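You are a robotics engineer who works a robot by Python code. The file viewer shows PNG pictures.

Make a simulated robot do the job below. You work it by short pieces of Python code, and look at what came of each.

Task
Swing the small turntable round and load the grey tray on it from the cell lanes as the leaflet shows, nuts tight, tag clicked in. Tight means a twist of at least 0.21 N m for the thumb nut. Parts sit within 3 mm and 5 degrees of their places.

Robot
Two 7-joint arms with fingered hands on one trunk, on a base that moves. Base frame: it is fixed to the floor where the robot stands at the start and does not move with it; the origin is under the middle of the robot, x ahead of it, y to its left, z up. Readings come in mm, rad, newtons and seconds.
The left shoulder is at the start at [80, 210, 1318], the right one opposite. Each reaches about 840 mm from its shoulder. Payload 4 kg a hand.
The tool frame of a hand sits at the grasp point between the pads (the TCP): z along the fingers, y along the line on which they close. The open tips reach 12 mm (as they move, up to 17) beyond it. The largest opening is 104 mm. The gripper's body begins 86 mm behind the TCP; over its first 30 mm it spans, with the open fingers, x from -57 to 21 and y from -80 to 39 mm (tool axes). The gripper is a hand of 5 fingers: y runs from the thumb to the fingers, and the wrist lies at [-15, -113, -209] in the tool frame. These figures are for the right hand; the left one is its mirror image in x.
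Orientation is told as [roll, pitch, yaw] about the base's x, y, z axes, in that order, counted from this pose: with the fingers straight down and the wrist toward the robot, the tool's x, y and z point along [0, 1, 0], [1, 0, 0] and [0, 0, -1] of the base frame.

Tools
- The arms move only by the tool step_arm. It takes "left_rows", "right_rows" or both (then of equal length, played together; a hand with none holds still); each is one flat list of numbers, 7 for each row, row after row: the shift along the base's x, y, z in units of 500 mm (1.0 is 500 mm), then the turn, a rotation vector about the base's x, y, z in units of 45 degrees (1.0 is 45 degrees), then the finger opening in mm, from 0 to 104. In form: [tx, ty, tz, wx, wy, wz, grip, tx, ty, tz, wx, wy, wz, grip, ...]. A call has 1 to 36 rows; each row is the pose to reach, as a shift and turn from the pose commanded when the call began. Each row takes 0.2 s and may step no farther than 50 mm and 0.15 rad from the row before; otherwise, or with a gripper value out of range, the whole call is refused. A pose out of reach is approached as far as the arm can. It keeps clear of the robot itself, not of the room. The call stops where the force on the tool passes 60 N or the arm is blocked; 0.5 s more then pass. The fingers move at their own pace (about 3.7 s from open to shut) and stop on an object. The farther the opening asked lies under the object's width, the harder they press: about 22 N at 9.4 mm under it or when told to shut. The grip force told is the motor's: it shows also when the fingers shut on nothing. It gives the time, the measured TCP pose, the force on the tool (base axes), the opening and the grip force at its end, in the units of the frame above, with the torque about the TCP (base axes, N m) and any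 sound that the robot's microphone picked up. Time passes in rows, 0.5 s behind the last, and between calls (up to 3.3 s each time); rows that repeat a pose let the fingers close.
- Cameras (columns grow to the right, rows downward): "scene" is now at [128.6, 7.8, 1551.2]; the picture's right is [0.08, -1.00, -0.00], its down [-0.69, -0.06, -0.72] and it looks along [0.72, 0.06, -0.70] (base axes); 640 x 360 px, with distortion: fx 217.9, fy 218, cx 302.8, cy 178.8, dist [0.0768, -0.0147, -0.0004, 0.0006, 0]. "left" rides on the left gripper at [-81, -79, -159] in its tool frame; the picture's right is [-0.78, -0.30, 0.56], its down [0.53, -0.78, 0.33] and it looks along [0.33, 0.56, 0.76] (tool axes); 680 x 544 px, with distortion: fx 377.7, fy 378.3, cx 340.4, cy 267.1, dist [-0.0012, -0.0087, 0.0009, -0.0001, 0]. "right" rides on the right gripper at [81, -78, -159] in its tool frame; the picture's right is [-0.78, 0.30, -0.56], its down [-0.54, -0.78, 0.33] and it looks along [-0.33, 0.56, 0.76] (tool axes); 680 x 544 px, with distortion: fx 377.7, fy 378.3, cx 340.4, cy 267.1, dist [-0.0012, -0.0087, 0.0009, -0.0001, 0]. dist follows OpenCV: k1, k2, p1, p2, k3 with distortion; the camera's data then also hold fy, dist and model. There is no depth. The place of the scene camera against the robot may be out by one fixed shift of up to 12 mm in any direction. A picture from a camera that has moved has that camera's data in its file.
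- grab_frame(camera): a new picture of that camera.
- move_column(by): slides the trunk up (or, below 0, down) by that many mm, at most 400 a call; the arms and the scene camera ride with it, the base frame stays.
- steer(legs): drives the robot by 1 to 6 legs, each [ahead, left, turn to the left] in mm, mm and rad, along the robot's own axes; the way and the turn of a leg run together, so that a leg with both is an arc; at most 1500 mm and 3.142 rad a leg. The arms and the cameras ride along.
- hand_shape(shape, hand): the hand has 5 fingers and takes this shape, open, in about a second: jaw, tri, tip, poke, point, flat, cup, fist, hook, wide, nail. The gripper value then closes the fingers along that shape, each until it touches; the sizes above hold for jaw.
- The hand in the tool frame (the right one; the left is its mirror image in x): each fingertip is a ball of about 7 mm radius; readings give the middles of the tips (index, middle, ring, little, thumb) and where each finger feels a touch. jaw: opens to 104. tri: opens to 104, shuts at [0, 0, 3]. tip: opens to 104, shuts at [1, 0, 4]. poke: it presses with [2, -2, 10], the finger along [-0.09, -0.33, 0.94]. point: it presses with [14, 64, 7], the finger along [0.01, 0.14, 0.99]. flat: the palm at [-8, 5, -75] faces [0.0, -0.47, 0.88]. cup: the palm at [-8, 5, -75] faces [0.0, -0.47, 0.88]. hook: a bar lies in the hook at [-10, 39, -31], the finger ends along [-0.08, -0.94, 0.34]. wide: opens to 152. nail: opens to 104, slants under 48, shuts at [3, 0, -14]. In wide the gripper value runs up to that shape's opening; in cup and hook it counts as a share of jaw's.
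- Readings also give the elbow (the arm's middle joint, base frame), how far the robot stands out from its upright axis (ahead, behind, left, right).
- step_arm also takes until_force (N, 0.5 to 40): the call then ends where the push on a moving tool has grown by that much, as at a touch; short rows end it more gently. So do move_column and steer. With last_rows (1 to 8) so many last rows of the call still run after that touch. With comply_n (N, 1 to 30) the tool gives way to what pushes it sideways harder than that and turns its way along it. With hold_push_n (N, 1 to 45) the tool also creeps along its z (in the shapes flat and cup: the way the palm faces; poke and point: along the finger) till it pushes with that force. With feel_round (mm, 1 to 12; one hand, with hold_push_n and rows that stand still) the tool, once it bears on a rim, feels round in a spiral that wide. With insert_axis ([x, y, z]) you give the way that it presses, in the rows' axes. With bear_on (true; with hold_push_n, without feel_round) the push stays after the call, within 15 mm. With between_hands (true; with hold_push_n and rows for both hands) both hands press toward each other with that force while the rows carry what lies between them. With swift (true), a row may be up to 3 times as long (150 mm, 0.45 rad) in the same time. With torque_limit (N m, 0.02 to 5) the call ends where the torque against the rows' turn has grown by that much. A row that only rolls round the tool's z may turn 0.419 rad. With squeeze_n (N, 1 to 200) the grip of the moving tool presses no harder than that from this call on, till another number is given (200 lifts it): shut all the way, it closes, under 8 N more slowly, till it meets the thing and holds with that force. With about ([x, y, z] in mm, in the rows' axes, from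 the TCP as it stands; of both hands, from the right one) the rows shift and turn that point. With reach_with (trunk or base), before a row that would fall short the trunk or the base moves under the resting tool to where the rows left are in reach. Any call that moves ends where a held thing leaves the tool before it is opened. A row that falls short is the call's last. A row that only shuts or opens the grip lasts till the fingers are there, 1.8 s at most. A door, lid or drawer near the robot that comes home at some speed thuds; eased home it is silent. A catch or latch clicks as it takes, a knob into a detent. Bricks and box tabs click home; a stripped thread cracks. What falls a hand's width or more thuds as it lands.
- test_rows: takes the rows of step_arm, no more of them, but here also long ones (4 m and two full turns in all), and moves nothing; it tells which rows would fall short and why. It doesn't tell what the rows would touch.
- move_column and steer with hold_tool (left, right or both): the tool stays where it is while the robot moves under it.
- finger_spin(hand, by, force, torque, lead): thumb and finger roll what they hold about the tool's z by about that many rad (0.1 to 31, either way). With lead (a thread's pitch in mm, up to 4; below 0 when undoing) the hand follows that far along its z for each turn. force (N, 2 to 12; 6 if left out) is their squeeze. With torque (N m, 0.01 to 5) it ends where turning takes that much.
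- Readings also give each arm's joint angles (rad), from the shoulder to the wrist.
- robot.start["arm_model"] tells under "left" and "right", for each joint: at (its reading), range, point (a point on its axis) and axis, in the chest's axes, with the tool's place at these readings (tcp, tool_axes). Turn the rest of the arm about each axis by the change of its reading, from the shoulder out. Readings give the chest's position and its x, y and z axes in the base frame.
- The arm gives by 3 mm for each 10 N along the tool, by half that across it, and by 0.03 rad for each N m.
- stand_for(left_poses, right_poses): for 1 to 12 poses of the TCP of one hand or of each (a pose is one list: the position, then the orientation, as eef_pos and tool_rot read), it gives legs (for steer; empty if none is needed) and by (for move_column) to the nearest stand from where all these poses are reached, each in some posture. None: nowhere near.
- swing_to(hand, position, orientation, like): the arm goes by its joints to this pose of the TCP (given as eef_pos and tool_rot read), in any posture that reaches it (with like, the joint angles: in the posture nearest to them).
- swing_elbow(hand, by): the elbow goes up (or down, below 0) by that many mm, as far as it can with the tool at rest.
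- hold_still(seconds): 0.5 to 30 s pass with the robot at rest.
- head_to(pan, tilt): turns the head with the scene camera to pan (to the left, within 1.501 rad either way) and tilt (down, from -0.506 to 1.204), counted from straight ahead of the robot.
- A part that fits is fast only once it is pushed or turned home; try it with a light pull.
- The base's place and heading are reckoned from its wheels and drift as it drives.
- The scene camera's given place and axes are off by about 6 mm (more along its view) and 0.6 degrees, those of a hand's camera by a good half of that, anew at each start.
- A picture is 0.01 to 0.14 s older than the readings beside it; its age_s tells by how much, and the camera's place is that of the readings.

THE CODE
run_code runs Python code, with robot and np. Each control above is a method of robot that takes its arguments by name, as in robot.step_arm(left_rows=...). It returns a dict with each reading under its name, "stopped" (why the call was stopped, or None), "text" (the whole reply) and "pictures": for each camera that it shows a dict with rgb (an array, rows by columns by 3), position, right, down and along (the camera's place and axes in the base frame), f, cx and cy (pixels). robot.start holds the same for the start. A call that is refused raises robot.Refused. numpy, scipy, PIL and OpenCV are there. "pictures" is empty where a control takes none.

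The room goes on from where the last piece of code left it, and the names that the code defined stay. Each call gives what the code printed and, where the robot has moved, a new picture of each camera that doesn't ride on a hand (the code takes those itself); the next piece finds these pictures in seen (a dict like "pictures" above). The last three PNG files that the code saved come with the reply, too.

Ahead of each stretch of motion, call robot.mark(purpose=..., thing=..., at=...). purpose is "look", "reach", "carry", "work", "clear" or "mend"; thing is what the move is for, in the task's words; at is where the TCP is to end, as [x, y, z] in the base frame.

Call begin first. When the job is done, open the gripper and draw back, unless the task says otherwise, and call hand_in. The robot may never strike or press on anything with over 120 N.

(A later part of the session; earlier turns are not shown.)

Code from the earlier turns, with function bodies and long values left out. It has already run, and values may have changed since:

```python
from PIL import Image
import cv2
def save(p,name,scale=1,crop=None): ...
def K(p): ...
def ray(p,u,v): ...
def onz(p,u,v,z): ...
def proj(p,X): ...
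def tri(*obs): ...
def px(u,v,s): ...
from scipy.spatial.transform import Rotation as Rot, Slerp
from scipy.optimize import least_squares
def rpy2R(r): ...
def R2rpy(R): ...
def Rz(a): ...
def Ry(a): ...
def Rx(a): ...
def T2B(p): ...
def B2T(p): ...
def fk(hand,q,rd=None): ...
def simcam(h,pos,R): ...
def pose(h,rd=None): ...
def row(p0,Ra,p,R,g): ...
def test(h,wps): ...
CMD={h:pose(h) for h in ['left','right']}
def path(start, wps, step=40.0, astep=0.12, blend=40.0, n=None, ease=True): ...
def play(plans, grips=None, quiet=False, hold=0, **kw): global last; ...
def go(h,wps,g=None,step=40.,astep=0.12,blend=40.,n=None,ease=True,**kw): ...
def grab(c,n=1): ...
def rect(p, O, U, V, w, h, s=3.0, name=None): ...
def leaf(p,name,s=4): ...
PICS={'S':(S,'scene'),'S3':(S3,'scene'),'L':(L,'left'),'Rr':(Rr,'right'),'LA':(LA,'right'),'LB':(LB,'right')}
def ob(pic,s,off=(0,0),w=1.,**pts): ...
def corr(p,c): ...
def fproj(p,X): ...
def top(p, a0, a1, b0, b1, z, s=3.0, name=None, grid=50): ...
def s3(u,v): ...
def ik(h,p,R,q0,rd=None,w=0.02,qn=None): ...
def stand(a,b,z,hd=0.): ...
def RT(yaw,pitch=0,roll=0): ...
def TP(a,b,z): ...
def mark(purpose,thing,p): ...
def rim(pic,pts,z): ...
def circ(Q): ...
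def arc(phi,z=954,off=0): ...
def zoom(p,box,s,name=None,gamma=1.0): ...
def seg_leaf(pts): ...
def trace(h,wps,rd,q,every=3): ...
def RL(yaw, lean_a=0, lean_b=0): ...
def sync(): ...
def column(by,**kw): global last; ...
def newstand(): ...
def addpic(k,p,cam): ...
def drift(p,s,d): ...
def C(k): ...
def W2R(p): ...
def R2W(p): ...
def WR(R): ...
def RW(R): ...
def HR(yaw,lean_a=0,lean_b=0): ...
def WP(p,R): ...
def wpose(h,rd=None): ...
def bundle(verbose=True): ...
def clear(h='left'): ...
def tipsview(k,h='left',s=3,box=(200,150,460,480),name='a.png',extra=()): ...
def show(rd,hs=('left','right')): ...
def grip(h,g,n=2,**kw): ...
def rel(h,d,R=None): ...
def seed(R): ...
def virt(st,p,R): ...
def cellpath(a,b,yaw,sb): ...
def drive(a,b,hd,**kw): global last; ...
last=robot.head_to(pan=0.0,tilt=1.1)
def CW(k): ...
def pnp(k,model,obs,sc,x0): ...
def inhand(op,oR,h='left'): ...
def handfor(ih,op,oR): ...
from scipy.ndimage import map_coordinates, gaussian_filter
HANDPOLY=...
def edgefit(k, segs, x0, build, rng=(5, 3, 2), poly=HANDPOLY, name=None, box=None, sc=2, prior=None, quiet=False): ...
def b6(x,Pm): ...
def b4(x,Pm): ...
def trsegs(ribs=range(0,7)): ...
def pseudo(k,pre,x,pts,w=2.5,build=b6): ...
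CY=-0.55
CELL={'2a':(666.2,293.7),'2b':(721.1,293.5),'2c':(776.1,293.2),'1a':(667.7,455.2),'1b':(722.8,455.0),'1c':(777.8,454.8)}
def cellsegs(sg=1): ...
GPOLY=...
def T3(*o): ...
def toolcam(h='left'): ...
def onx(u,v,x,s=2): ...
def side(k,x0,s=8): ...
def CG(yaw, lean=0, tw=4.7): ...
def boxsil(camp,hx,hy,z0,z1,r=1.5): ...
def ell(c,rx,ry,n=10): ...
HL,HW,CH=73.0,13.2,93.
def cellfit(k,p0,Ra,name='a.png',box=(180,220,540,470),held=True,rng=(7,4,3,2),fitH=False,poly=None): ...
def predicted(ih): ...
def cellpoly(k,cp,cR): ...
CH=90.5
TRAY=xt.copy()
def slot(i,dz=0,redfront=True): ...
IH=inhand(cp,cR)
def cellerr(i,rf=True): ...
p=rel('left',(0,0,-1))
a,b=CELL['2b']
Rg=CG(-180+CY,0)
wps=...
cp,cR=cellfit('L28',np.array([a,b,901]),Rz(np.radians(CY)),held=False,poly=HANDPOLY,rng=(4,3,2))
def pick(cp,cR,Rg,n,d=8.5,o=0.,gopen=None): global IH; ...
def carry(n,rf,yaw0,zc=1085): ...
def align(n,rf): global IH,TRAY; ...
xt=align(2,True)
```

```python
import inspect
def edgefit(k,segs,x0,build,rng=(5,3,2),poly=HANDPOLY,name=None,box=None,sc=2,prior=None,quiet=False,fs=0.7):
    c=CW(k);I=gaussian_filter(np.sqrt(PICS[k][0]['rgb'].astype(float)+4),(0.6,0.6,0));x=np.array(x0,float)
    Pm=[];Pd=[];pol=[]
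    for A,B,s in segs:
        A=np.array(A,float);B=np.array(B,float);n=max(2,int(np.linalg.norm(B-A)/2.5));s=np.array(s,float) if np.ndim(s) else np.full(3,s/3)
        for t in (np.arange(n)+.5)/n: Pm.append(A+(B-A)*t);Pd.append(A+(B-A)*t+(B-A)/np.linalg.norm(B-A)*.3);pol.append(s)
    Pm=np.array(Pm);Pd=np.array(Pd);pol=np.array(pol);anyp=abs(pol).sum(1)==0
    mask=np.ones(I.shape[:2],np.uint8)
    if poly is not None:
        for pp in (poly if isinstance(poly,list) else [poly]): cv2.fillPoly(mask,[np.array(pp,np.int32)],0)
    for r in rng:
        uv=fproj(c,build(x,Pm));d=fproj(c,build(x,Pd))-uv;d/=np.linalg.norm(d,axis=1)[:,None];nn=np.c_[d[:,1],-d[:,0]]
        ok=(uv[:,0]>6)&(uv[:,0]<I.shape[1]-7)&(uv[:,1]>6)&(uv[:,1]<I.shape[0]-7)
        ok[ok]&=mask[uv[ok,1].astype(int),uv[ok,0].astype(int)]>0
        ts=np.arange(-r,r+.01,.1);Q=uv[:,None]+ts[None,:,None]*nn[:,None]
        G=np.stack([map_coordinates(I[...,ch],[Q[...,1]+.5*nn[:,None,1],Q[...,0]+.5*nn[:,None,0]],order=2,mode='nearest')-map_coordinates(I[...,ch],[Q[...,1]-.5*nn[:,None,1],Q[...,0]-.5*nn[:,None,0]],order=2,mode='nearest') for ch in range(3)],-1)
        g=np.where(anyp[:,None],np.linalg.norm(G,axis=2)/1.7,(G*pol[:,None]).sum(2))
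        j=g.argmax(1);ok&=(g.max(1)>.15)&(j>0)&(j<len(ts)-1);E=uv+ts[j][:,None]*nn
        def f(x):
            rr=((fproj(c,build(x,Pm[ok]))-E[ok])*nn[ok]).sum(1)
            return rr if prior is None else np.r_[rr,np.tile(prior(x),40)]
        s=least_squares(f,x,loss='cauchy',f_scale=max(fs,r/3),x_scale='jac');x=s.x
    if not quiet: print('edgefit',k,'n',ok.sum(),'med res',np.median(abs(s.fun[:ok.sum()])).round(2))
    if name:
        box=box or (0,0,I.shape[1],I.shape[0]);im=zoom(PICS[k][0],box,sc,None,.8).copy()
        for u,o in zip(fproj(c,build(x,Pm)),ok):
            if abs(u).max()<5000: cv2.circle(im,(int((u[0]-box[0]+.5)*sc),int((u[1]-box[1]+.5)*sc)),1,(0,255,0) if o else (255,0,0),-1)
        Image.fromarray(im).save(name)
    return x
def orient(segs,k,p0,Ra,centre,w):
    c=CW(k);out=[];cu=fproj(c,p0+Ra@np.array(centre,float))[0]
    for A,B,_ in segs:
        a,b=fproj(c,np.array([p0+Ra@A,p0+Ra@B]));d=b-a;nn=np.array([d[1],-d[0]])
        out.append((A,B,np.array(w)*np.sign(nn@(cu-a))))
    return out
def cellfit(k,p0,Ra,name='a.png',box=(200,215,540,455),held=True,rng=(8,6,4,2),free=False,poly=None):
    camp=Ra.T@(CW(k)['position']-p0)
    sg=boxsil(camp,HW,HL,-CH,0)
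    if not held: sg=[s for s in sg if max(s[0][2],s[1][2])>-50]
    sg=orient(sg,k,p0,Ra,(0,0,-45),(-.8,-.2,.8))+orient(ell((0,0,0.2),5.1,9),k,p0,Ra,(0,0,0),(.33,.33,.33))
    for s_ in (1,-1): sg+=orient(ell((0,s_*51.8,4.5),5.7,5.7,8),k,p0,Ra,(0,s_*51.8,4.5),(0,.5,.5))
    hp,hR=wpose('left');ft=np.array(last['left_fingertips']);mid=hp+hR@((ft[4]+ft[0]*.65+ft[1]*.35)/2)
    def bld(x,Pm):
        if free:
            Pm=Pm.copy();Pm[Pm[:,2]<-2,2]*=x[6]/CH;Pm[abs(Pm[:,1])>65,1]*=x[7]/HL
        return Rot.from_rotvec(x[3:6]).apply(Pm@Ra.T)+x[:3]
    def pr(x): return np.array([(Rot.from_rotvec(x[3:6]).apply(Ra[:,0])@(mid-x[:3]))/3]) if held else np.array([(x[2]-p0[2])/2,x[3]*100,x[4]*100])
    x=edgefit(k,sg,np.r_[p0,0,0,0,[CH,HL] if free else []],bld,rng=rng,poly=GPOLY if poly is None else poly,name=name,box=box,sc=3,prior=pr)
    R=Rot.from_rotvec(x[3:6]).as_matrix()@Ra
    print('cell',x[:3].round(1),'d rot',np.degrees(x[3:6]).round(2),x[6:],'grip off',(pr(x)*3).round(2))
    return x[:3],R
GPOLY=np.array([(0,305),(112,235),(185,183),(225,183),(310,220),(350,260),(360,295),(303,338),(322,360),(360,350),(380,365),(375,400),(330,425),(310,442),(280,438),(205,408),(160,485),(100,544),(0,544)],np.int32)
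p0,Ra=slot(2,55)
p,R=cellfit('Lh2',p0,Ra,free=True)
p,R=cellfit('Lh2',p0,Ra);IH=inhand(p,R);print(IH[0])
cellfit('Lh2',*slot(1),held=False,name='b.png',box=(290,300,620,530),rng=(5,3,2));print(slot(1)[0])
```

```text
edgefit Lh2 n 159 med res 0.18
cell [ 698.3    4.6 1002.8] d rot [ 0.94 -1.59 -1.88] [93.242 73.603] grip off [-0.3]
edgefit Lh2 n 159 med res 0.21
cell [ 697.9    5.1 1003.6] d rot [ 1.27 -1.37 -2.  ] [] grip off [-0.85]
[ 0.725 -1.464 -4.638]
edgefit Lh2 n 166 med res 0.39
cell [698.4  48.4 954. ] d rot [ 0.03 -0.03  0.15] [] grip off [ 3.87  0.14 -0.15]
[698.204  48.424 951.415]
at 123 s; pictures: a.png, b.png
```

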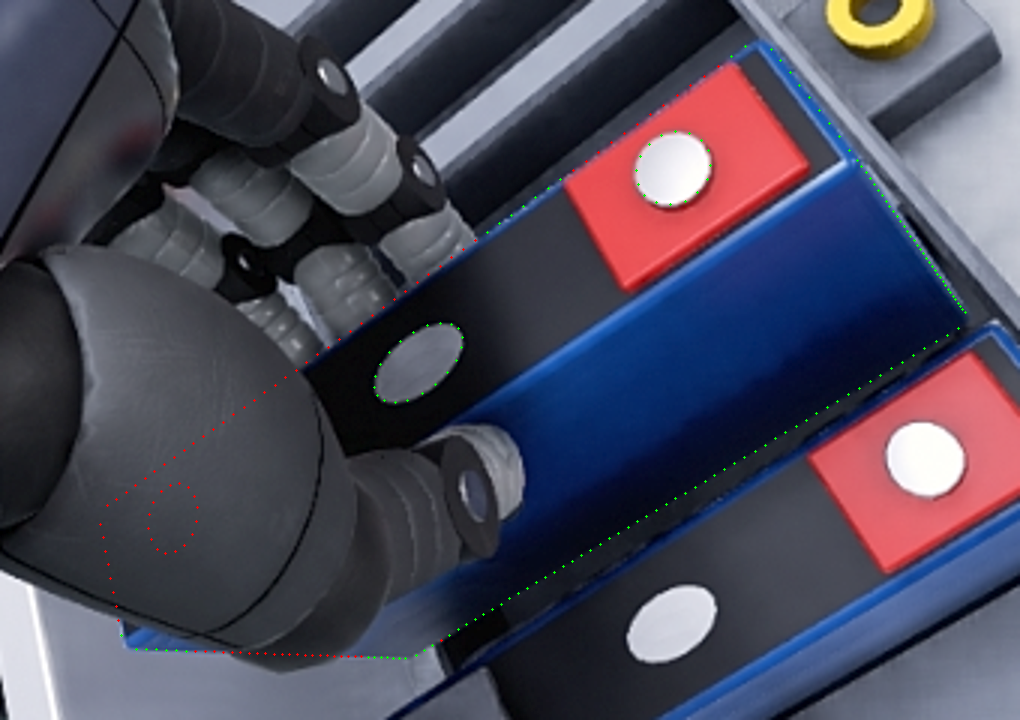

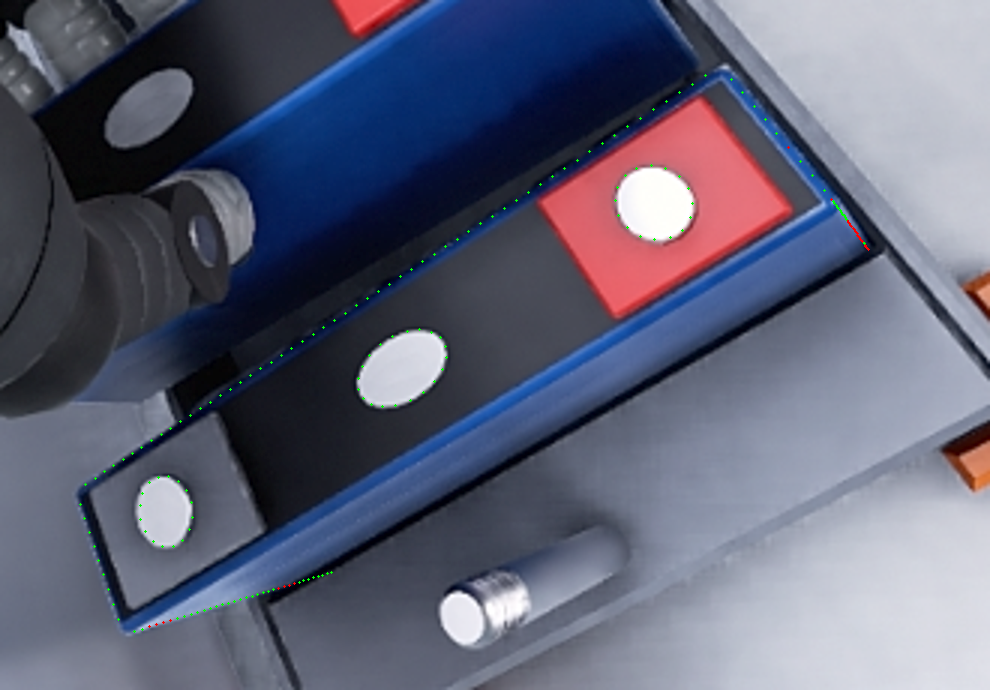

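```python
HL,CH=73.4,92.
def cellfit(k,p0,Ra,name='a.png',box=(200,215,540,455),held=True,rng=(8,6,4,2),poly=None):
    camp=Ra.T@(CW(k)['position']-p0)
    sg=boxsil(camp,HW,HL,-CH,0)
    if not held: sg=[s for s in sg if max(s[0][2],s[1][2])>-50]
    sg=orient(sg,k,p0,Ra,(0,0,-45),(-.8,-.2,.8))+orient(ell((0,0,0.2),5.15,9.05),k,p0,Ra,(0,0,0),(.33,.33,.33))
    for s_ in (1,-1): sg+=orient(ell((0,s_*52.1,4.5),5.75,5.75,8),k,p0,Ra,(0,s_*52.1,4.5),(0,.5,.5))
    hp,hR=wpose('left');ft=np.array(last['left_fingertips']);mid=hp+hR@((ft[4]+ft[0]*.65+ft[1]*.35)/2)
    def bld(x,Pm): return Rot.from_rotvec(x[3:6]).apply(Pm@Ra.T)+x[:3]
    def pr(x): return np.array([(Rot.from_rotvec(x[3:6]).apply(Ra[:,0])@(mid-x[:3]))/3,(x[3:6]@Ra[:,0])*20]) if held else np.array([(x[2]-p0[2])/1,x[3]*100,x[4]*100])
    x=edgefit(k,sg,np.r_[p0,0,0,0],bld,rng=rng,poly=GPOLY if poly is None else poly,name=name,box=box,sc=3,prior=pr)
    R=Rot.from_rotvec(x[3:6]).as_matrix()@Ra
    print('cell',x[:3].round(1),'d pos',(x[:3]-p0).round(1),'d rot',np.degrees(x[3:6]).round(2))
    return x[:3],R
TRAY=xt.copy()
p,R=cellfit('Lh2',*slot(2,52));IH=inhand(p,R);print(IH[0])
def insert(n,rf,depth=-4,uf=9):
    sync()
    go('left',[WP(*handfor(IH,*slot(n,44,rf)))],step=6,astep=0.02,quiet=True)
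    cellerr(n,rf);sync()
    go('left',[WP(*handfor(IH,*slot(n,40,rf))),WP(*handfor(IH,*slot(n,depth,rf)))],step=4,blend=1,ease=False,until_force=uf)
    cellerr(n,rf)
    k='Li%d'%n;addpic(k,grab('left',2),'left');zoom(PICS[k][0],(160,130,680,544),2,'l.png',.8)
insert(2,True)
```

```text
edgefit Lh2 n 158 med res 0.22
cell [ 698.3    4.7 1002.9] d pos [ 0.9 -0.4 -0.5] d rot [ 1.13 -1.31 -1.77]
[ 1.177 -1.128 -3.899]
top off [-0.5  0.4 45.4] bottom off [-0.5  0.4 45.4] rot [-0.02 -0.05  0.12]
t 128.0 stopped: stopped in row 13 (left hand): the force on the tool changed by as much as was asked; the commanded pose now lies on the row's line, as far along as the tool got
left W [696.2   4.8 950.7] rpy [ -1.3  -0.8 -94.5] F [ 2.2 -1.6 -4.6] M [-0.01  0.05  0.02] w 19.3 gf 21.9 q [ 0.35  1.08 -2.    1.4   1.59 -0.54 -0.71]
  > left_touch: [[-6.9, 13.1, 2.9], [11.3, 12.1, 3.1], [27.6, 10.5, 0.0], -, [1.2, -13.4, 2.4]]
  > stopped in row 13 (left hand): the force on the tool changed by as much as was asked; the commanded pose now lies on the row's line, as far along as the tool got
top off [0.2 0.7 3.1] bottom off [0.1 0.7 3.1] rot [-0.01  0.07  0.06]
at 128 s; pictures: scene, a.png, l.png
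```

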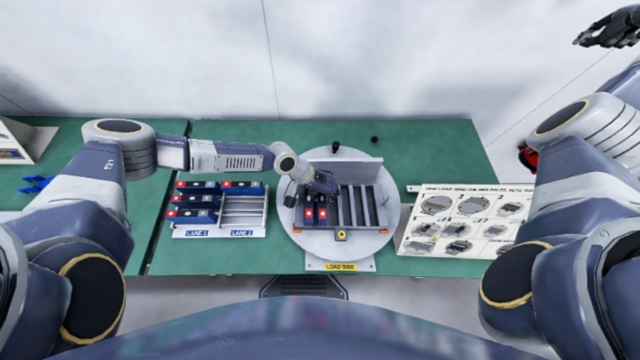

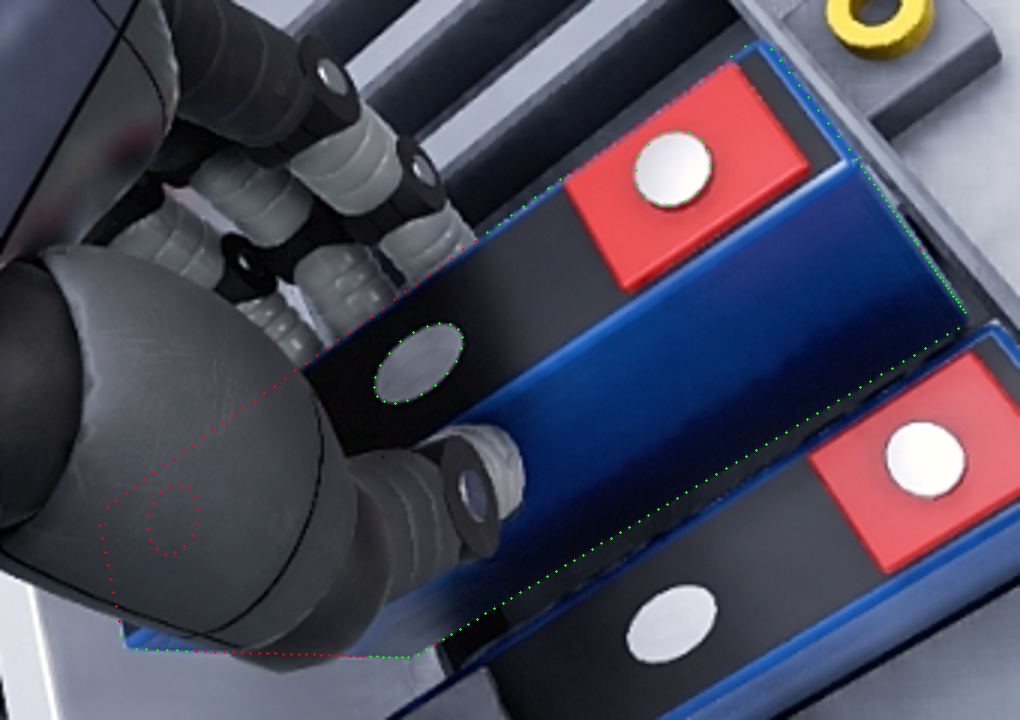

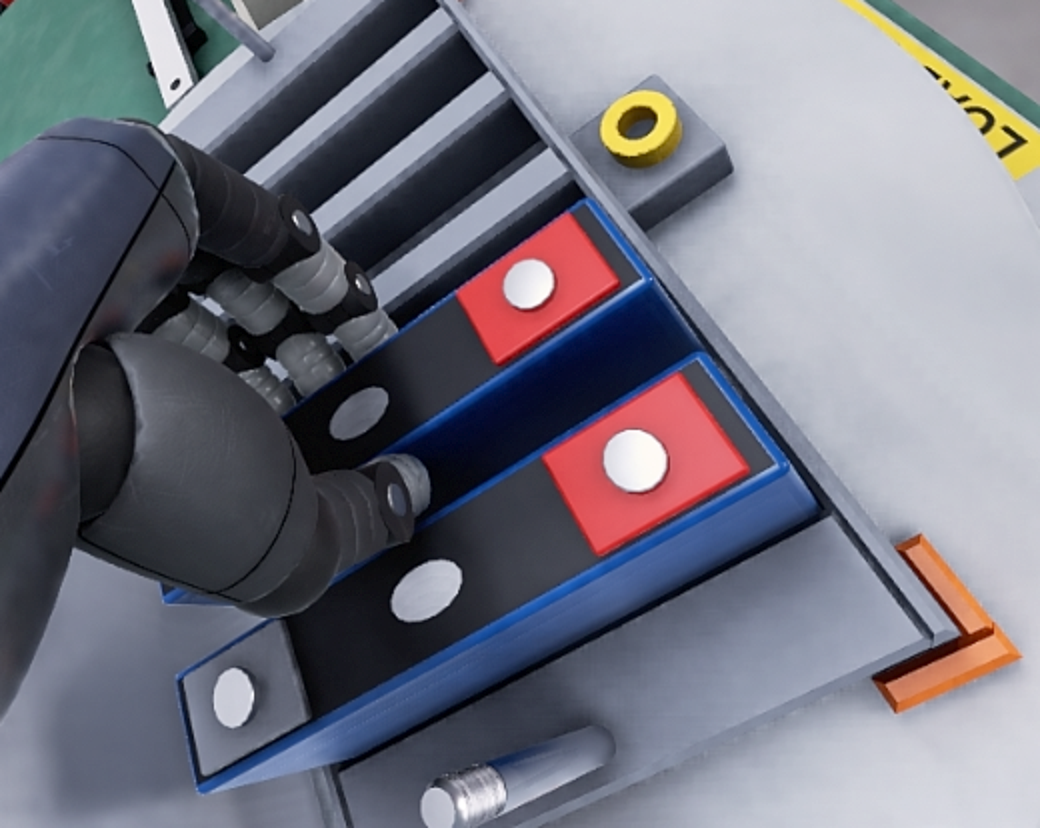

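```python
SEAT=96.
def release(n):
    hp,hR=wpose('left');mark('clear','cell %d'%n,W2R(hp+[0,0,60]))
    p=rel('left',(0,0,-1))
    play({'left':[p,p,rel('left',(0,-2,1)),rel('left',(0,-2.5,7))]},{'left':[8,27,31,31]});sync()
def tocell(key,yaw,lean=0,o=0):
    a,b=CELL[key];Rg=CG(yaw+CY,lean);hp,hR=wpose('left')
    mark('reach','cell (lane %s, %s)'%(key[0],dict(a='front',b='middle',c='back')[key[1]]),W2R((a,b,896)))
    xh=Rg[:,0].copy();xh[2]=0;a2,b2,_=np.array([a,b,0])+o*xh/np.linalg.norm(xh)
    wps=[WP(hp+[0,0,40],hR),WP((hp[0],hp[1]+15,1022),hR),WP(((a+hp[0])/2,max(170,(b+hp[1])/2),1028),CG((yaw-90)/2,lean/2)),WP((a2,b2,970),Rg),WP((a2,b2,925+lean/3),Rg)]
    t=test('left',wps+[WP((a2,b2,894),Rg)]).split('\n')[0];print(t);assert t.startswith('every')
    go('left',wps,g=35,step=38,blend=22)
    k='Lc'+key;addpic(k,grab('left',2),'left')
    cp,cR=cellfit(k,np.array([a,b,901]),Rz(np.radians(CY)),held=False,poly=HANDPOLY,rng=(7,5,3,2))
    return cp,cR,Rg
release(2)
cp,cR,Rg=tocell('1c',0)
```

```text
t 129.5 stopped: None
left W [697.2   2.6 955.9] rpy [ -1.2  -0.9 -94.4] F [ 0.3 -1.7 -0.7] M [-0.02 -0.04 -0.03] w 31.9 gf 0.0 q [ 0.35  1.09 -1.99  1.4   1.58 -0.55 -0.7 ]
  > left_touch: [-, -, -, -, [-0.5, -34.1, 3.7]]
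every row is in reach
t 134.1 stopped: None
left W [776.6 455.9 926.4] rpy [ 0.2  0.3 -5.6] F [ 0.4 -0.7  0.7] M [-0.02 -0.01  0.01] w 35.0 gf 0.0 q [ 1.51  1.09 -2.13  1.42  0.91 -0.38  0.25]
edgefit Lc1c n 119 med res 0.38
cell [776.4 455.7 900.9] d pos [-1.4  0.9 -0.1] d rot [0.01 0.01 0.3 ]
at 134 s; pictures: scene, a.png
```

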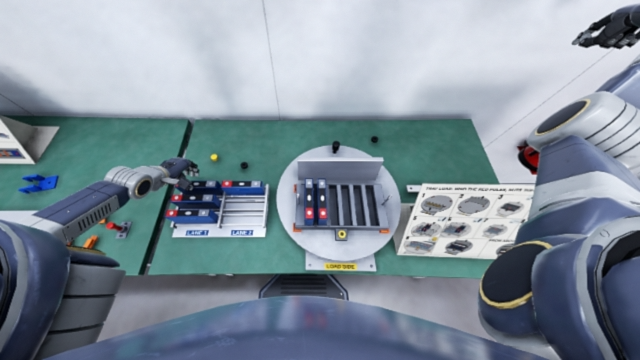

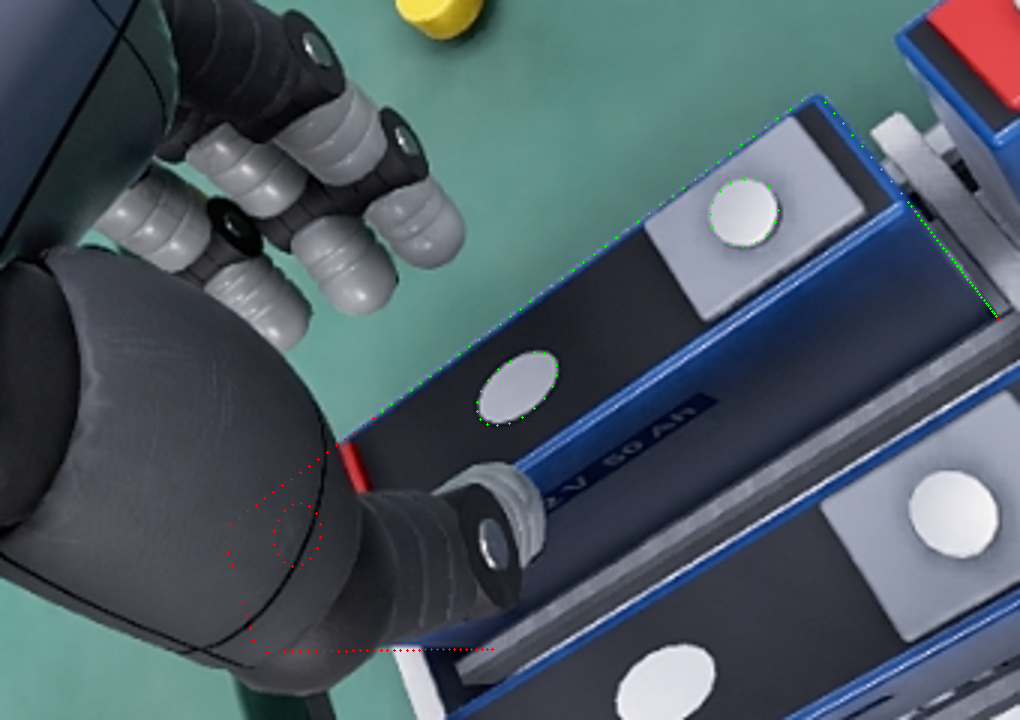

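```python
pick(cp,cR,Rg,3)
assert np.linalg.norm(IH[0]-[0,0,-5])<5 and last['left_wrist_force'][2]<-6
carry(3,False,0)
xt=align(3,False)
import os;os.remove('b.png')
```

```text
at [0.3 0.3 0.7] [0.5, -0.1, 0.4]
t 137.1 stopped: None
left W [776.7 456.1 896.2] rpy [-0.3 -0.2 -5.3] F [0.9 0.9 0.6] M [-0.02  0.01 -0.13] w 19.9 gf 22.1 q [ 1.47  1.03 -2.16  1.32  0.91 -0.29  0.24]
  > left_mean force: [0.42, -0.07, 0.31]
  > left_touch: [[-6.1, 14.5, 4.0], [11.5, 13.6, 4.2], [27.2, 11.0, 0.0], -, [-0.4, -13.0, 2.7]]
  > right_mean force: [-0.04, -0.07, 0.04]
t 138.9 stopped: None
left W [775.8 456.3 938.3] rpy [-0.3 -0.3 -5.1] F [ 0.2 -0.7 -8.3] M [0.04 0.03 0.  ] w 18.9 gf 21.6 q [ 1.52  1.11 -2.12  1.46  0.91 -0.39  0.27]
  > left_touch: [[-6.2, 13.1, 4.2], [10.9, 12.0, 3.6], [27.3, 10.2, -0.5], -, [-0.6, -14.7, 2.9]]
edgefit Lp3 n 168 med res 0.17
cell [776.4 454.5 942.3] d pos [ 0.9 -1.4 -0.8] d rot [ 1.9  -0.06  2.79]
in hand [-1.8  0.8 -3.9]
every row is in reach
t 144.4 stopped: None
left W [ 698.1  -38.3 1005.5] rpy [ -2.3  -0.7 -97.8] F [ 0.7 -0.2 -9.4] M [-0.05  0.02  0.  ] w 18.6 gf 21.7 q [ 0.22  1.16 -1.85  1.4   1.62 -0.68 -0.65]
  > left_touch: [[-5.5, 13.5, 3.5], [12.0, 12.2, 3.9], [27.0, 11.5, -0.2], -, [1.0, -13.7, 2.8]]
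edgefit Lh3 n 172 med res 0.26
cell [ 698.7  -38.6 1009.5] d pos [ 2.4  0.1 -0. ] d rot [-0.56  0.16 -2.53]
in hand [ 0.5  0.3 -4. ]
edgefit Lh3 n 114 med res 0.1
tray [697.006 -62.056 858.328] [-0.512]
at 144 s; pictures: scene, a.png
```

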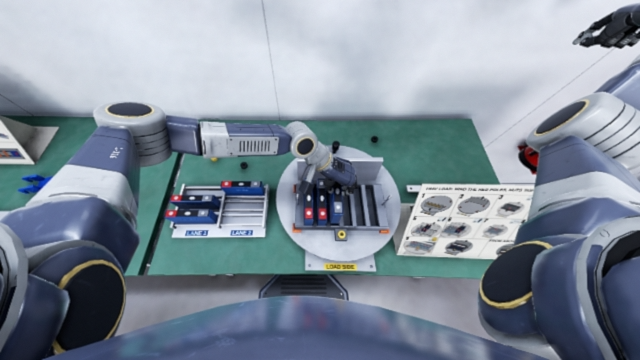

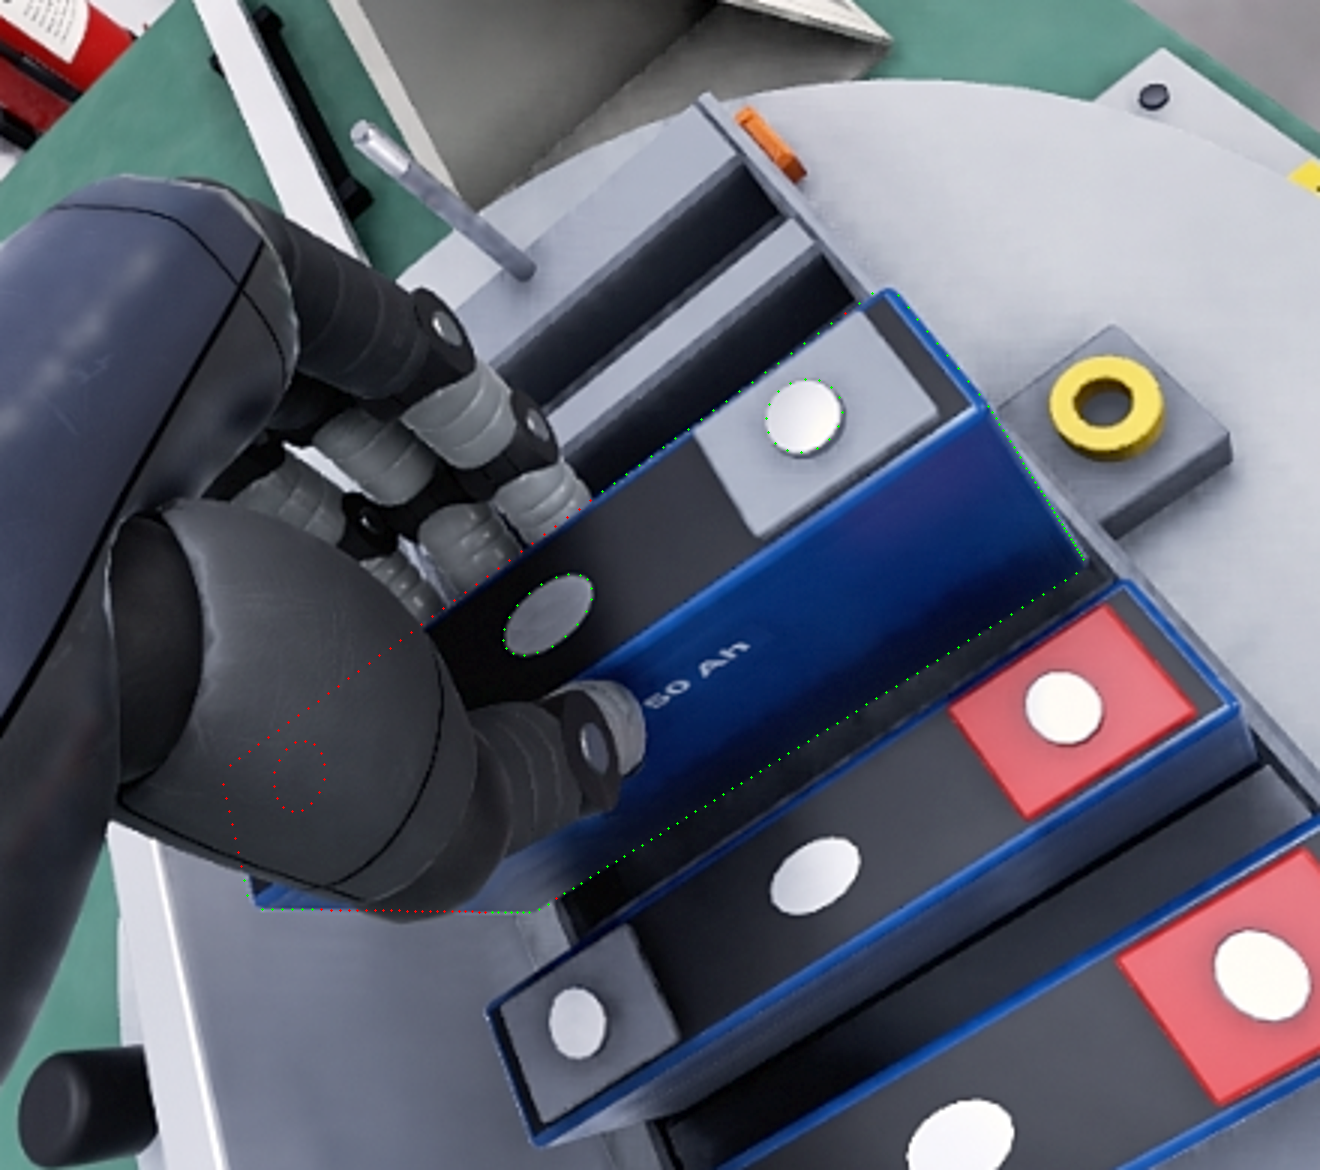

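```python
TRAY=xt.copy();insert(3,False,depth=-4)
```

```text
top off [ 1.  -1.4 42.9] bottom off [ 0.9 -0.7 42.9] rot [ 0.4   0.06 -0.43]
t 148.2 stopped: None
left W [697.  -39.  950.5] rpy [ -2.1  -0.1 -95.4] F [ 1.3 -0.7 -0.7] M [0.   0.03 0.04] w 18.6 gf 21.9 q [ 0.19  1.04 -1.89  1.28  1.58 -0.6  -0.68]
  > left_touch: [[-6.4, 13.9, 3.6], [10.6, 11.9, 3.8], [26.9, 11.0, -1.2], -, [1.1, -14.2, 3.0]]
top off [0.5 0.8 0.2] bottom off [0.4 0.3 0.2] rot [-0.3   0.02  0.08]
at 148 s; pictures: scene, l.png
```

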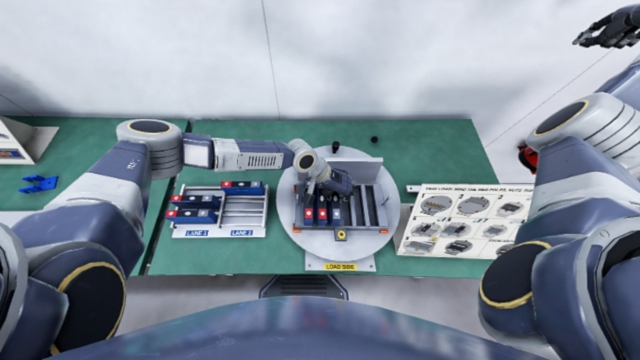

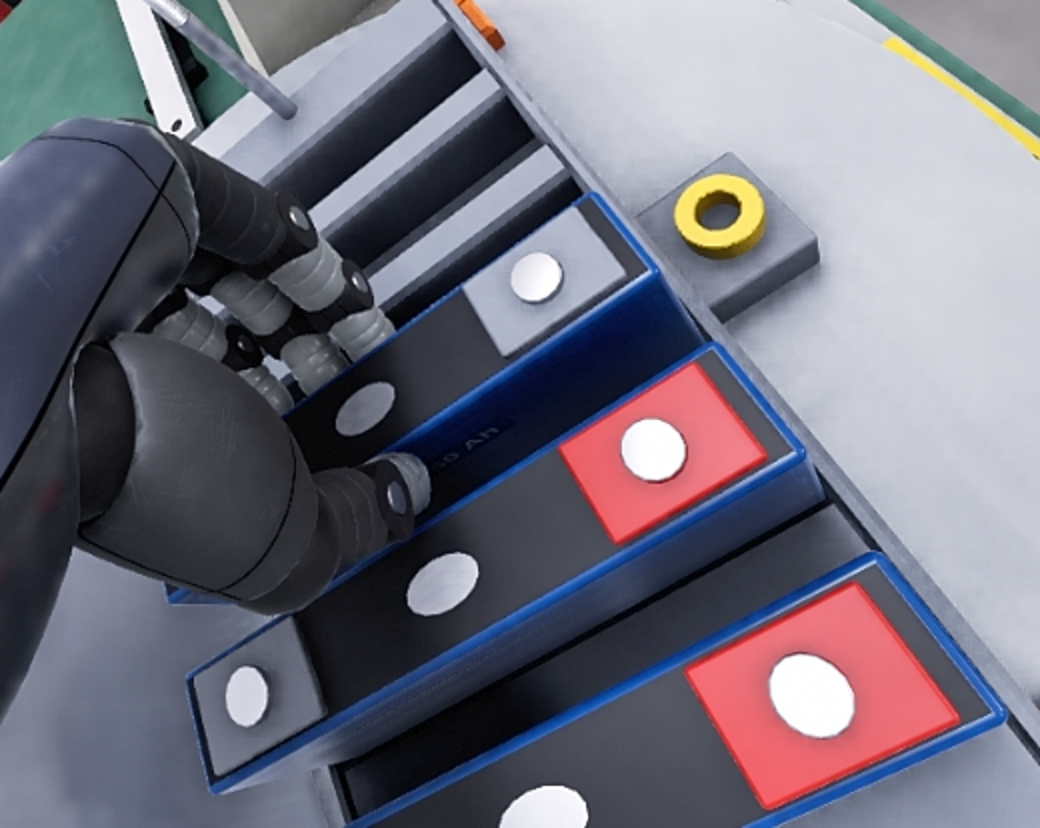

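```python
def release(n):
    hp,hR=wpose('left');mark('clear','cell %d'%n,W2R(hp+[0,0,60]))
    w=lambda d:WP(hp+np.array(d),hR)
    play({'left':[w((0,0,-.5)),w((0,0,-.5)),w((0,-2,1.5)),w((0,-2.8,8))]},{'left':[8,27,30,30]});sync()
release(3)
cp,cR,Rg=tocell('1b',0)
assert np.linalg.norm(cp[:2]-CELL['1b'])<4.5
pick(cp,cR,Rg,4)
assert np.linalg.norm(IH[0]-[0,0,-5])<5 and last['left_wrist_force'][2]<-6
carry(4,False,0)
xt=align(4,False)
os.remove('b.png')
```

```text
t 149.9 stopped: None
left W [696.8 -40.3 960.2] rpy [ -2.2   0.1 -95.5] F [-0.1 -1.1 -0.5] M [ 0.03 -0.02  0.03] w 31.8 gf 0.0 q [ 0.18  1.06 -1.89  1.3   1.57 -0.61 -0.65]
  > left_touch: [-, -, -, -, [-3.1, -32.8, 6.8]]
every row is in reach
t 154.7 stopped: None
left W [722.3 456.2 926.1] rpy [ 0.2 -0.2 -5.2] F [-0.3 -0.1 -0.4] M [ 0.04 -0.01 -0.02] w 33.6 gf 0.2 q [ 1.69  1.1  -2.24  1.54  0.79 -0.33  0.29]
edgefit Lc1b n 120 med res 0.28
cell [721.6 455.5 900.9] d pos [-1.2  0.5 -0.1] d rot [-0.01  0.01  0.13]
at [ 0.1 -2.  -1.9] [0.4, 0.7, 0.5]
t 157.5 stopped: None
left W [721.4 454.  893.5] rpy [ 0.2 -0.1 -5.2] F [ 0.5 -0.2 -0.3] M [ 0.03 -0.02 -0.06] w 20.8 gf 22.2 q [ 1.67  1.03 -2.26  1.45  0.77 -0.28  0.27]
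  > left_mean force: [-0.1, 0.34, 0.19]
  > left_touch: [[-6.3, 13.4, 3.9], [11.3, 12.7, 2.3], [26.7, 11.3, 0.1], -, [0.5, -14.0, 2.9]]
  > right_mean force: [-0.02, -0.17, -0.09]
t 159.1 stopped: None
left W [722.3 454.5 935.6] rpy [ 0.1 -0.1 -5.1] F [-0.7 -0.4 -8.7] M [-0.01 -0.    0.  ] w 20.6 gf 21.8 q [ 1.7   1.12 -2.23  1.59  0.78 -0.36  0.31]
  > left_touch: [[-6.4, 14.2, 4.4], [11.4, 13.0, 2.4], [26.8, 10.6, -0.1], -, [-0.3, -12.9, 2.1]]
edgefit Lp4 n 163 med res 0.2
cell [723.6 456.2 942.6] d pos [ 1.1  0.2 -0.5] d rot [0.23 0.16 0.92]
in hand [ 1.8  1.2 -7. ]
every row is in reach
t 164.8 stopped: None
left W [ 696.1  -85.2 1003.8] rpy [  0.1  -0.5 -96.1] F [-0.3  0.2 -7.3] M [0.01 0.03 0.04] w 20.4 gf 22.0 q [ 0.06  1.18 -1.85  1.34  1.52 -0.61 -0.47]
  > left_touch: [[-7.2, 14.4, 4.2], [10.6, 13.0, 4.1], [27.0, 11.3, -1.0], -, [0.6, -12.9, 3.6]]
edgefit Lh4 n 172 med res 0.43
cell [ 696.1  -85.2 1011.2] d pos [-1.7  1.3  0.4] d rot [ 0.09  0.01 -0.14]
in hand [-0.   0.1 -7.4]
edgefit Lh4 n 48 med res 0.09
tray [696.12  -61.681 858.038] [-0.554]
at 165 s; pictures: scene, a.png
```

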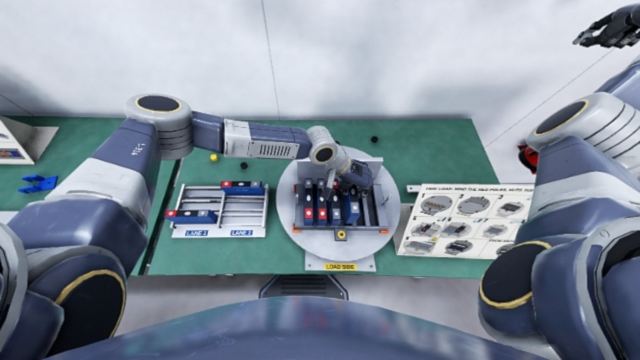

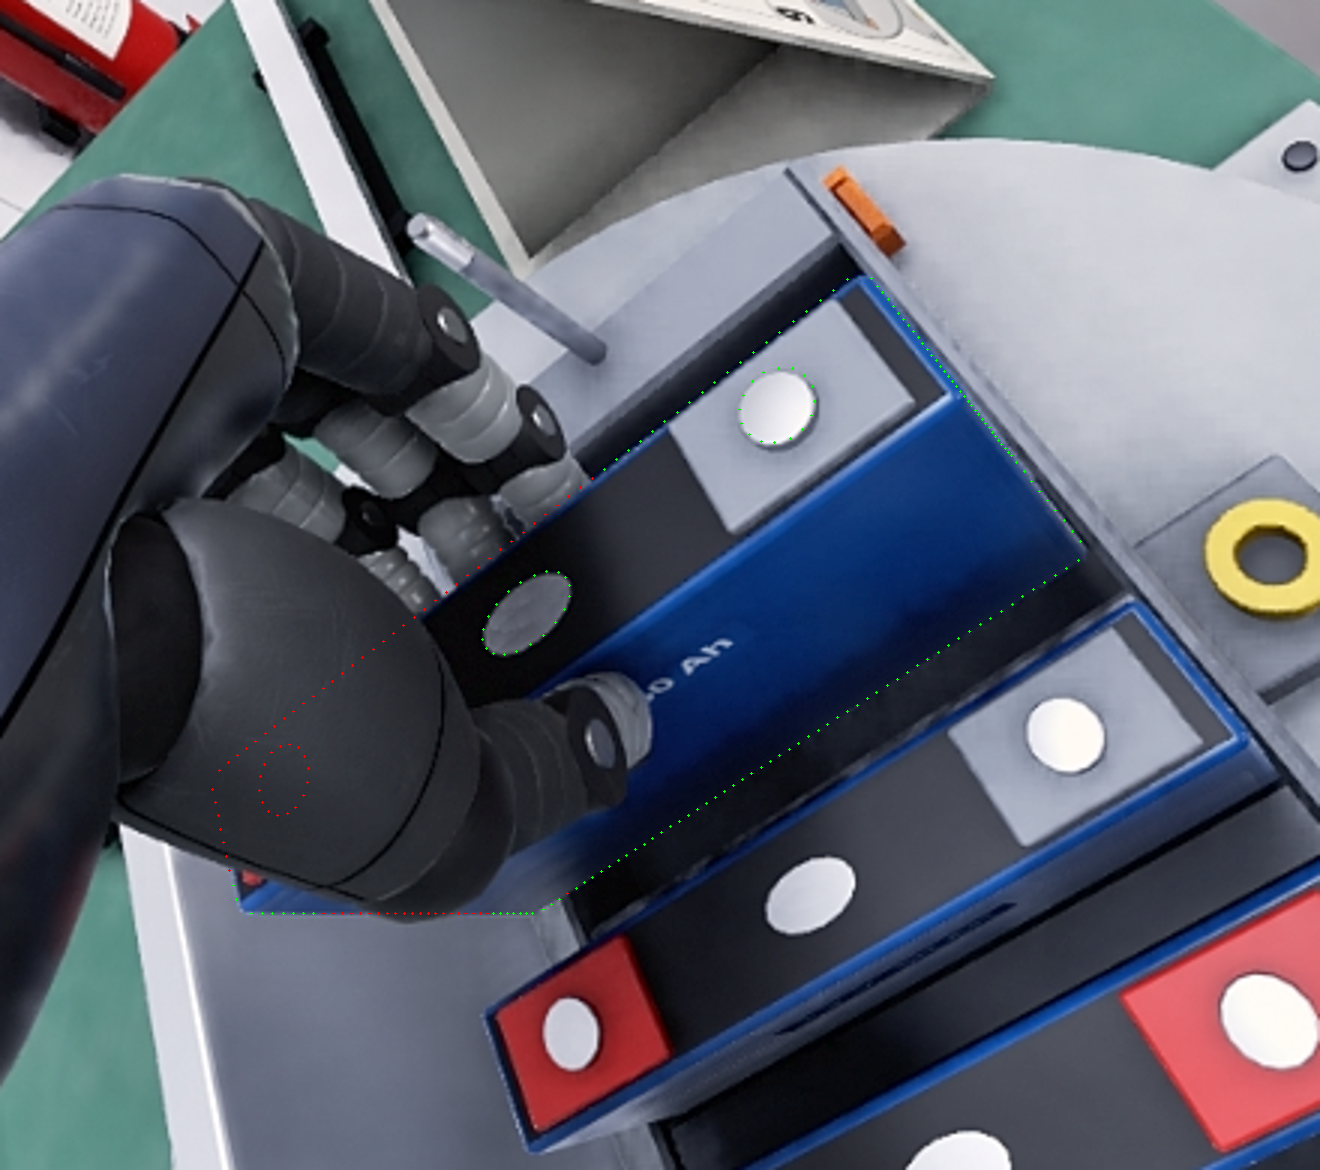

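```python
TRAY=(TRAY+xt)/2;insert(4,False,depth=-4)
```

```text
top off [-1.2  0.7 44.7] bottom off [-1.4  1.4 44.7] rot [ 0.46  0.16 -0.17]
t 169.3 stopped: stopped in row 13 (left hand): the force on the tool changed by as much as was asked; the commanded pose now lies on the row's line, as far along as the tool got
left W [696.  -82.3 947.9] rpy [  0.3  -0.5 -95.8] F [-1.6 -0.3 -5.5] M [-0.01 -0.01  0.01] w 20.3 gf 22.1 q [ 0.03  1.04 -1.86  1.19  1.53 -0.55 -0.61]
  > left_touch: [[-5.1, 14.0, 3.3], [10.5, 13.5, 3.9], [25.9, 10.6, -0.9], -, [0.2, -13.7, 2.8]]
  > stopped in row 13 (left hand): the force on the tool changed by as much as was asked; the commanded pose now lies on the row's line, as far along as the tool got
top off [-0.4  1.4  1.1] bottom off [0.2 1.1 1.1] rot [-0.23 -0.34  0.12]
at 169 s; pictures: scene, l.png
```

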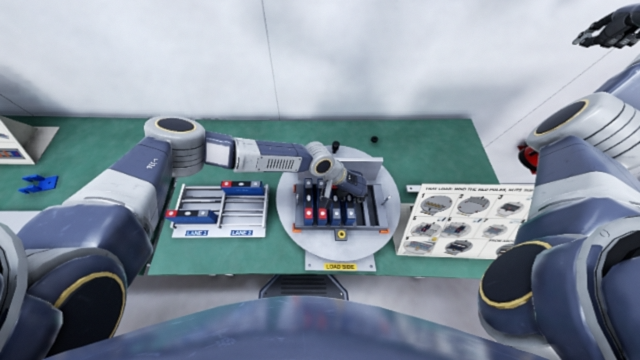

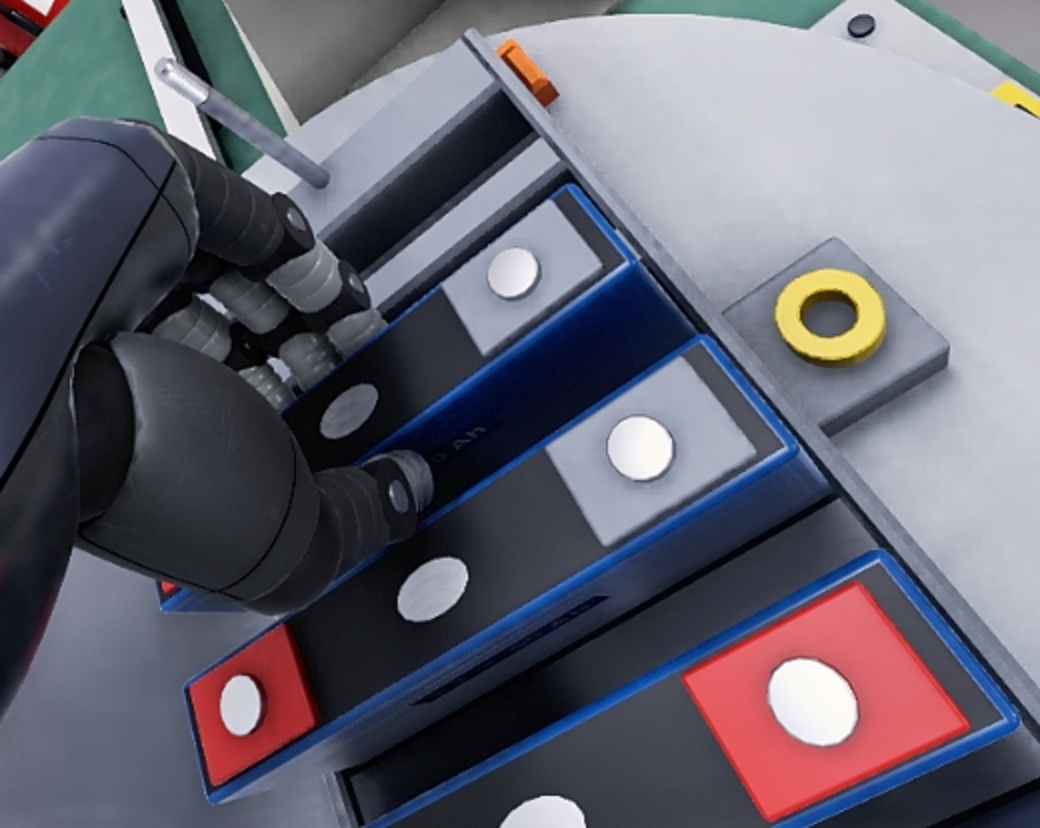

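```python
release(4)
hp,hR=wpose('left')
for key,lean in (('2c',0),('2c',8),('2c',-8),('1a',0),('1a',35)):
    a,b=CELL[key];Rg=CG(-180+CY,lean)
    wps=[WP(hp+[0,0,40],hR),WP((hp[0],hp[1]+15,1022),hR),WP(((a+hp[0])/2,max(170,(b+hp[1])/2),1028),CG(-135,lean/2)),WP((a,b,970),Rg),WP((a,b,925),Rg),WP((a+2,b,892),Rg),WP((a,b,1005),Rg),WP((a-8,b-25,1045),Rg)]
    print(key,lean,test('left',wps).split('\n')[0])
```

```text
t 170.9 stopped: None
left W [697.7 -85.5 955.6] rpy [  0.3  -0.5 -95.7] F [ 0.4 -0.9 -0.7] M [-0.   -0.02  0.  ] w 31.6 gf 0.0 q [ 0.03  1.06 -1.85  1.21  1.52 -0.56 -0.58]
  > left_touch: [-, -, -, -, [0.0, -33.9, 2.1]]
2c 0 every row is in reach
2c 8 every row is in reach
2c -8 left hand would fall short: row 6 (row 6: joint 7 at its end (1 is at the shoulder); short by 19.0 mm and 0.0 rad; another posture of the arm reaches the last pose; with reach_with the robot looks for a place from which the rows are in reach)
1a 0 every row is in reach
1a 35 every row is in reach
at 171 s; pictures: scene
```

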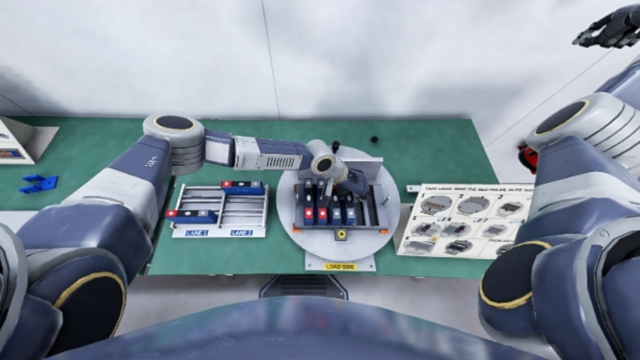

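```python
cp,cR,Rg=tocell('2c',-180)
assert np.linalg.norm(cp[:2]-CELL['2c'])<4.5
pick(cp,cR,Rg,5)
assert np.linalg.norm(IH[0]-[0,0,-5])<5 and last['left_wrist_force'][2]<-6
carry(5,True,-180)
k='Lh5';addpic(k,grab('left',2),'left')
p,R=cellfit(k,*predicted(IH),box=(160,130,600,520));IH=inhand(p,R);print('in hand',IH[0].round(1))
for i in (3,4): cellfit(k,*slot(i,0,False),held=False,name=None,rng=(6,4,2))
for kk,i in (('Lh4',3),('Lh4',2),('Lh3',2),('Lh3',1),('Lh2',1)): cellfit(kk,*slot(i,0,False),held=False,name=None,rng=(6,4,2))
```

```text
every row is in reach
t 174.9 stopped: None
left W [776.9 292.  924.6] rpy [ -0.1  -0.3 174.9] F [ 0.1 -0.2  0.6] M [ 0.01 -0.01  0.02] w 34.9 gf 0.0 q [ 0.34  1.12 -1.94  0.66  1.75 -1.62 -2.87]
edgefit Lc2c n 106 med res 0.21
cell [774.6 292.4 900.9] d pos [-1.5 -0.8 -0.1] d rot [-0.06 -0.01  0.19]
at [-0.5  1.7 -0.4] [0.0, -0.4, -0.1]
t 177.8 stopped: None
left W [774.4 293.7 895.4] rpy [ -0.3   0.2 174.5] F [ 1.6 -0.4  0. ] M [ 0.04  0.   -0.02] w 21.5 gf 21.6 q [ 0.3   1.06 -1.93  0.56  1.72 -1.58 -2.92]
  > left_mean force: [0.5, -0.54, 0.27]
  > left_touch: [[-5.2, 14.2, 3.4], [9.9, 13.1, 3.2], [27.1, 10.7, 0.2], -, [0.3, -13.4, 2.4]]
  > right_mean force: [0.35, 0.1, -0.04]
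t 180.2 stopped: None
left W [773.  292.6 937.6] rpy [ -0.2   0.2 174.7] F [ 1.1 -0.3 -8.5] M [ 0.05 -0.01  0.01] w 20.8 gf 22.0 q [ 0.39  1.15 -1.94  0.76  1.74 -1.62 -2.82]
  > left_touch: [[-5.9, 15.4, 4.3], [11.4, 12.6, 3.6], [26.4, 10.5, 0.3], -, [0.6, -12.8, 2.6]]
edgefit Lp5 n 177 med res 0.22
cell [772.3 290.9 941. ] d pos [-0.8 -0.4 -2.2] d rot [-1.31 -1.22  1.6 ]
in hand [ 1.8  0.5 -3.4]
every row is in reach
t 186.2 stopped: None
left W [ 693.8 -125.8 1006.8] rpy [ -1.7  -1.  -97.2] F [ 0.1  0.5 -8.5] M [-0.01  0.02 -0.01] w 20.5 gf 21.9 q [-0.08  1.18 -1.8   1.2   1.64 -0.62 -0.54]
  > left_touch: [[-5.2, 14.4, 3.9], [10.2, 11.5, 3.7], [27.3, 10.7, -0.6], -, [1.2, -14.3, 2.8]]
edgefit Lh5 n 163 med res 0.17
cell [ 695.4 -124.6 1010. ] d pos [-0.2  1.9 -0.2] d rot [-0.6  -0.36 -0.99]
in hand [ 1.4 -1.3 -3.2]
edgefit Lh5 n 120 med res 0.34
cell [697.7 -38.3 954.2] d pos [0.9 1.7 0.1] d rot [-0.    0.02 -0.03]
edgefit Lh5 n 157 med res 0.27
cell [698.9 -82.6 954.1] d pos [ 2.5  1.2 -0.1] d rot [ 0.  -0.   0.5]
edgefit Lh4 n 159 med res 0.31
cell [695.8 -39.4 954.2] d pos [-1.   0.6  0. ] d rot [-0.02  0.14 -0.25]
edgefit Lh4 n 155 med res 0.72
cell [694.7   4.  954.3] d pos [-2.4  0.2  0.1] d rot [ 0.    0.21 -0.53]
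edgefit Lh3 n 164 med res 0.25
cell [697.3   4.1 954.2] d pos [ 0.1  0.2 -0. ] d rot [0.01 0.1  0.06]
edgefit Lh3 n 125 med res 0.41
cell [698.5  47.3 954.3] d pos [ 1.  -0.4  0.1] d rot [-0.    0.02 -0.22]
edgefit Lh2 n 191 med res 0.58
cell [698.3  48.4 954.2] d pos [0.7 0.8 0.1] d rot [0.04 0.09 0.26]
at 186 s; pictures: scene, a.png
```

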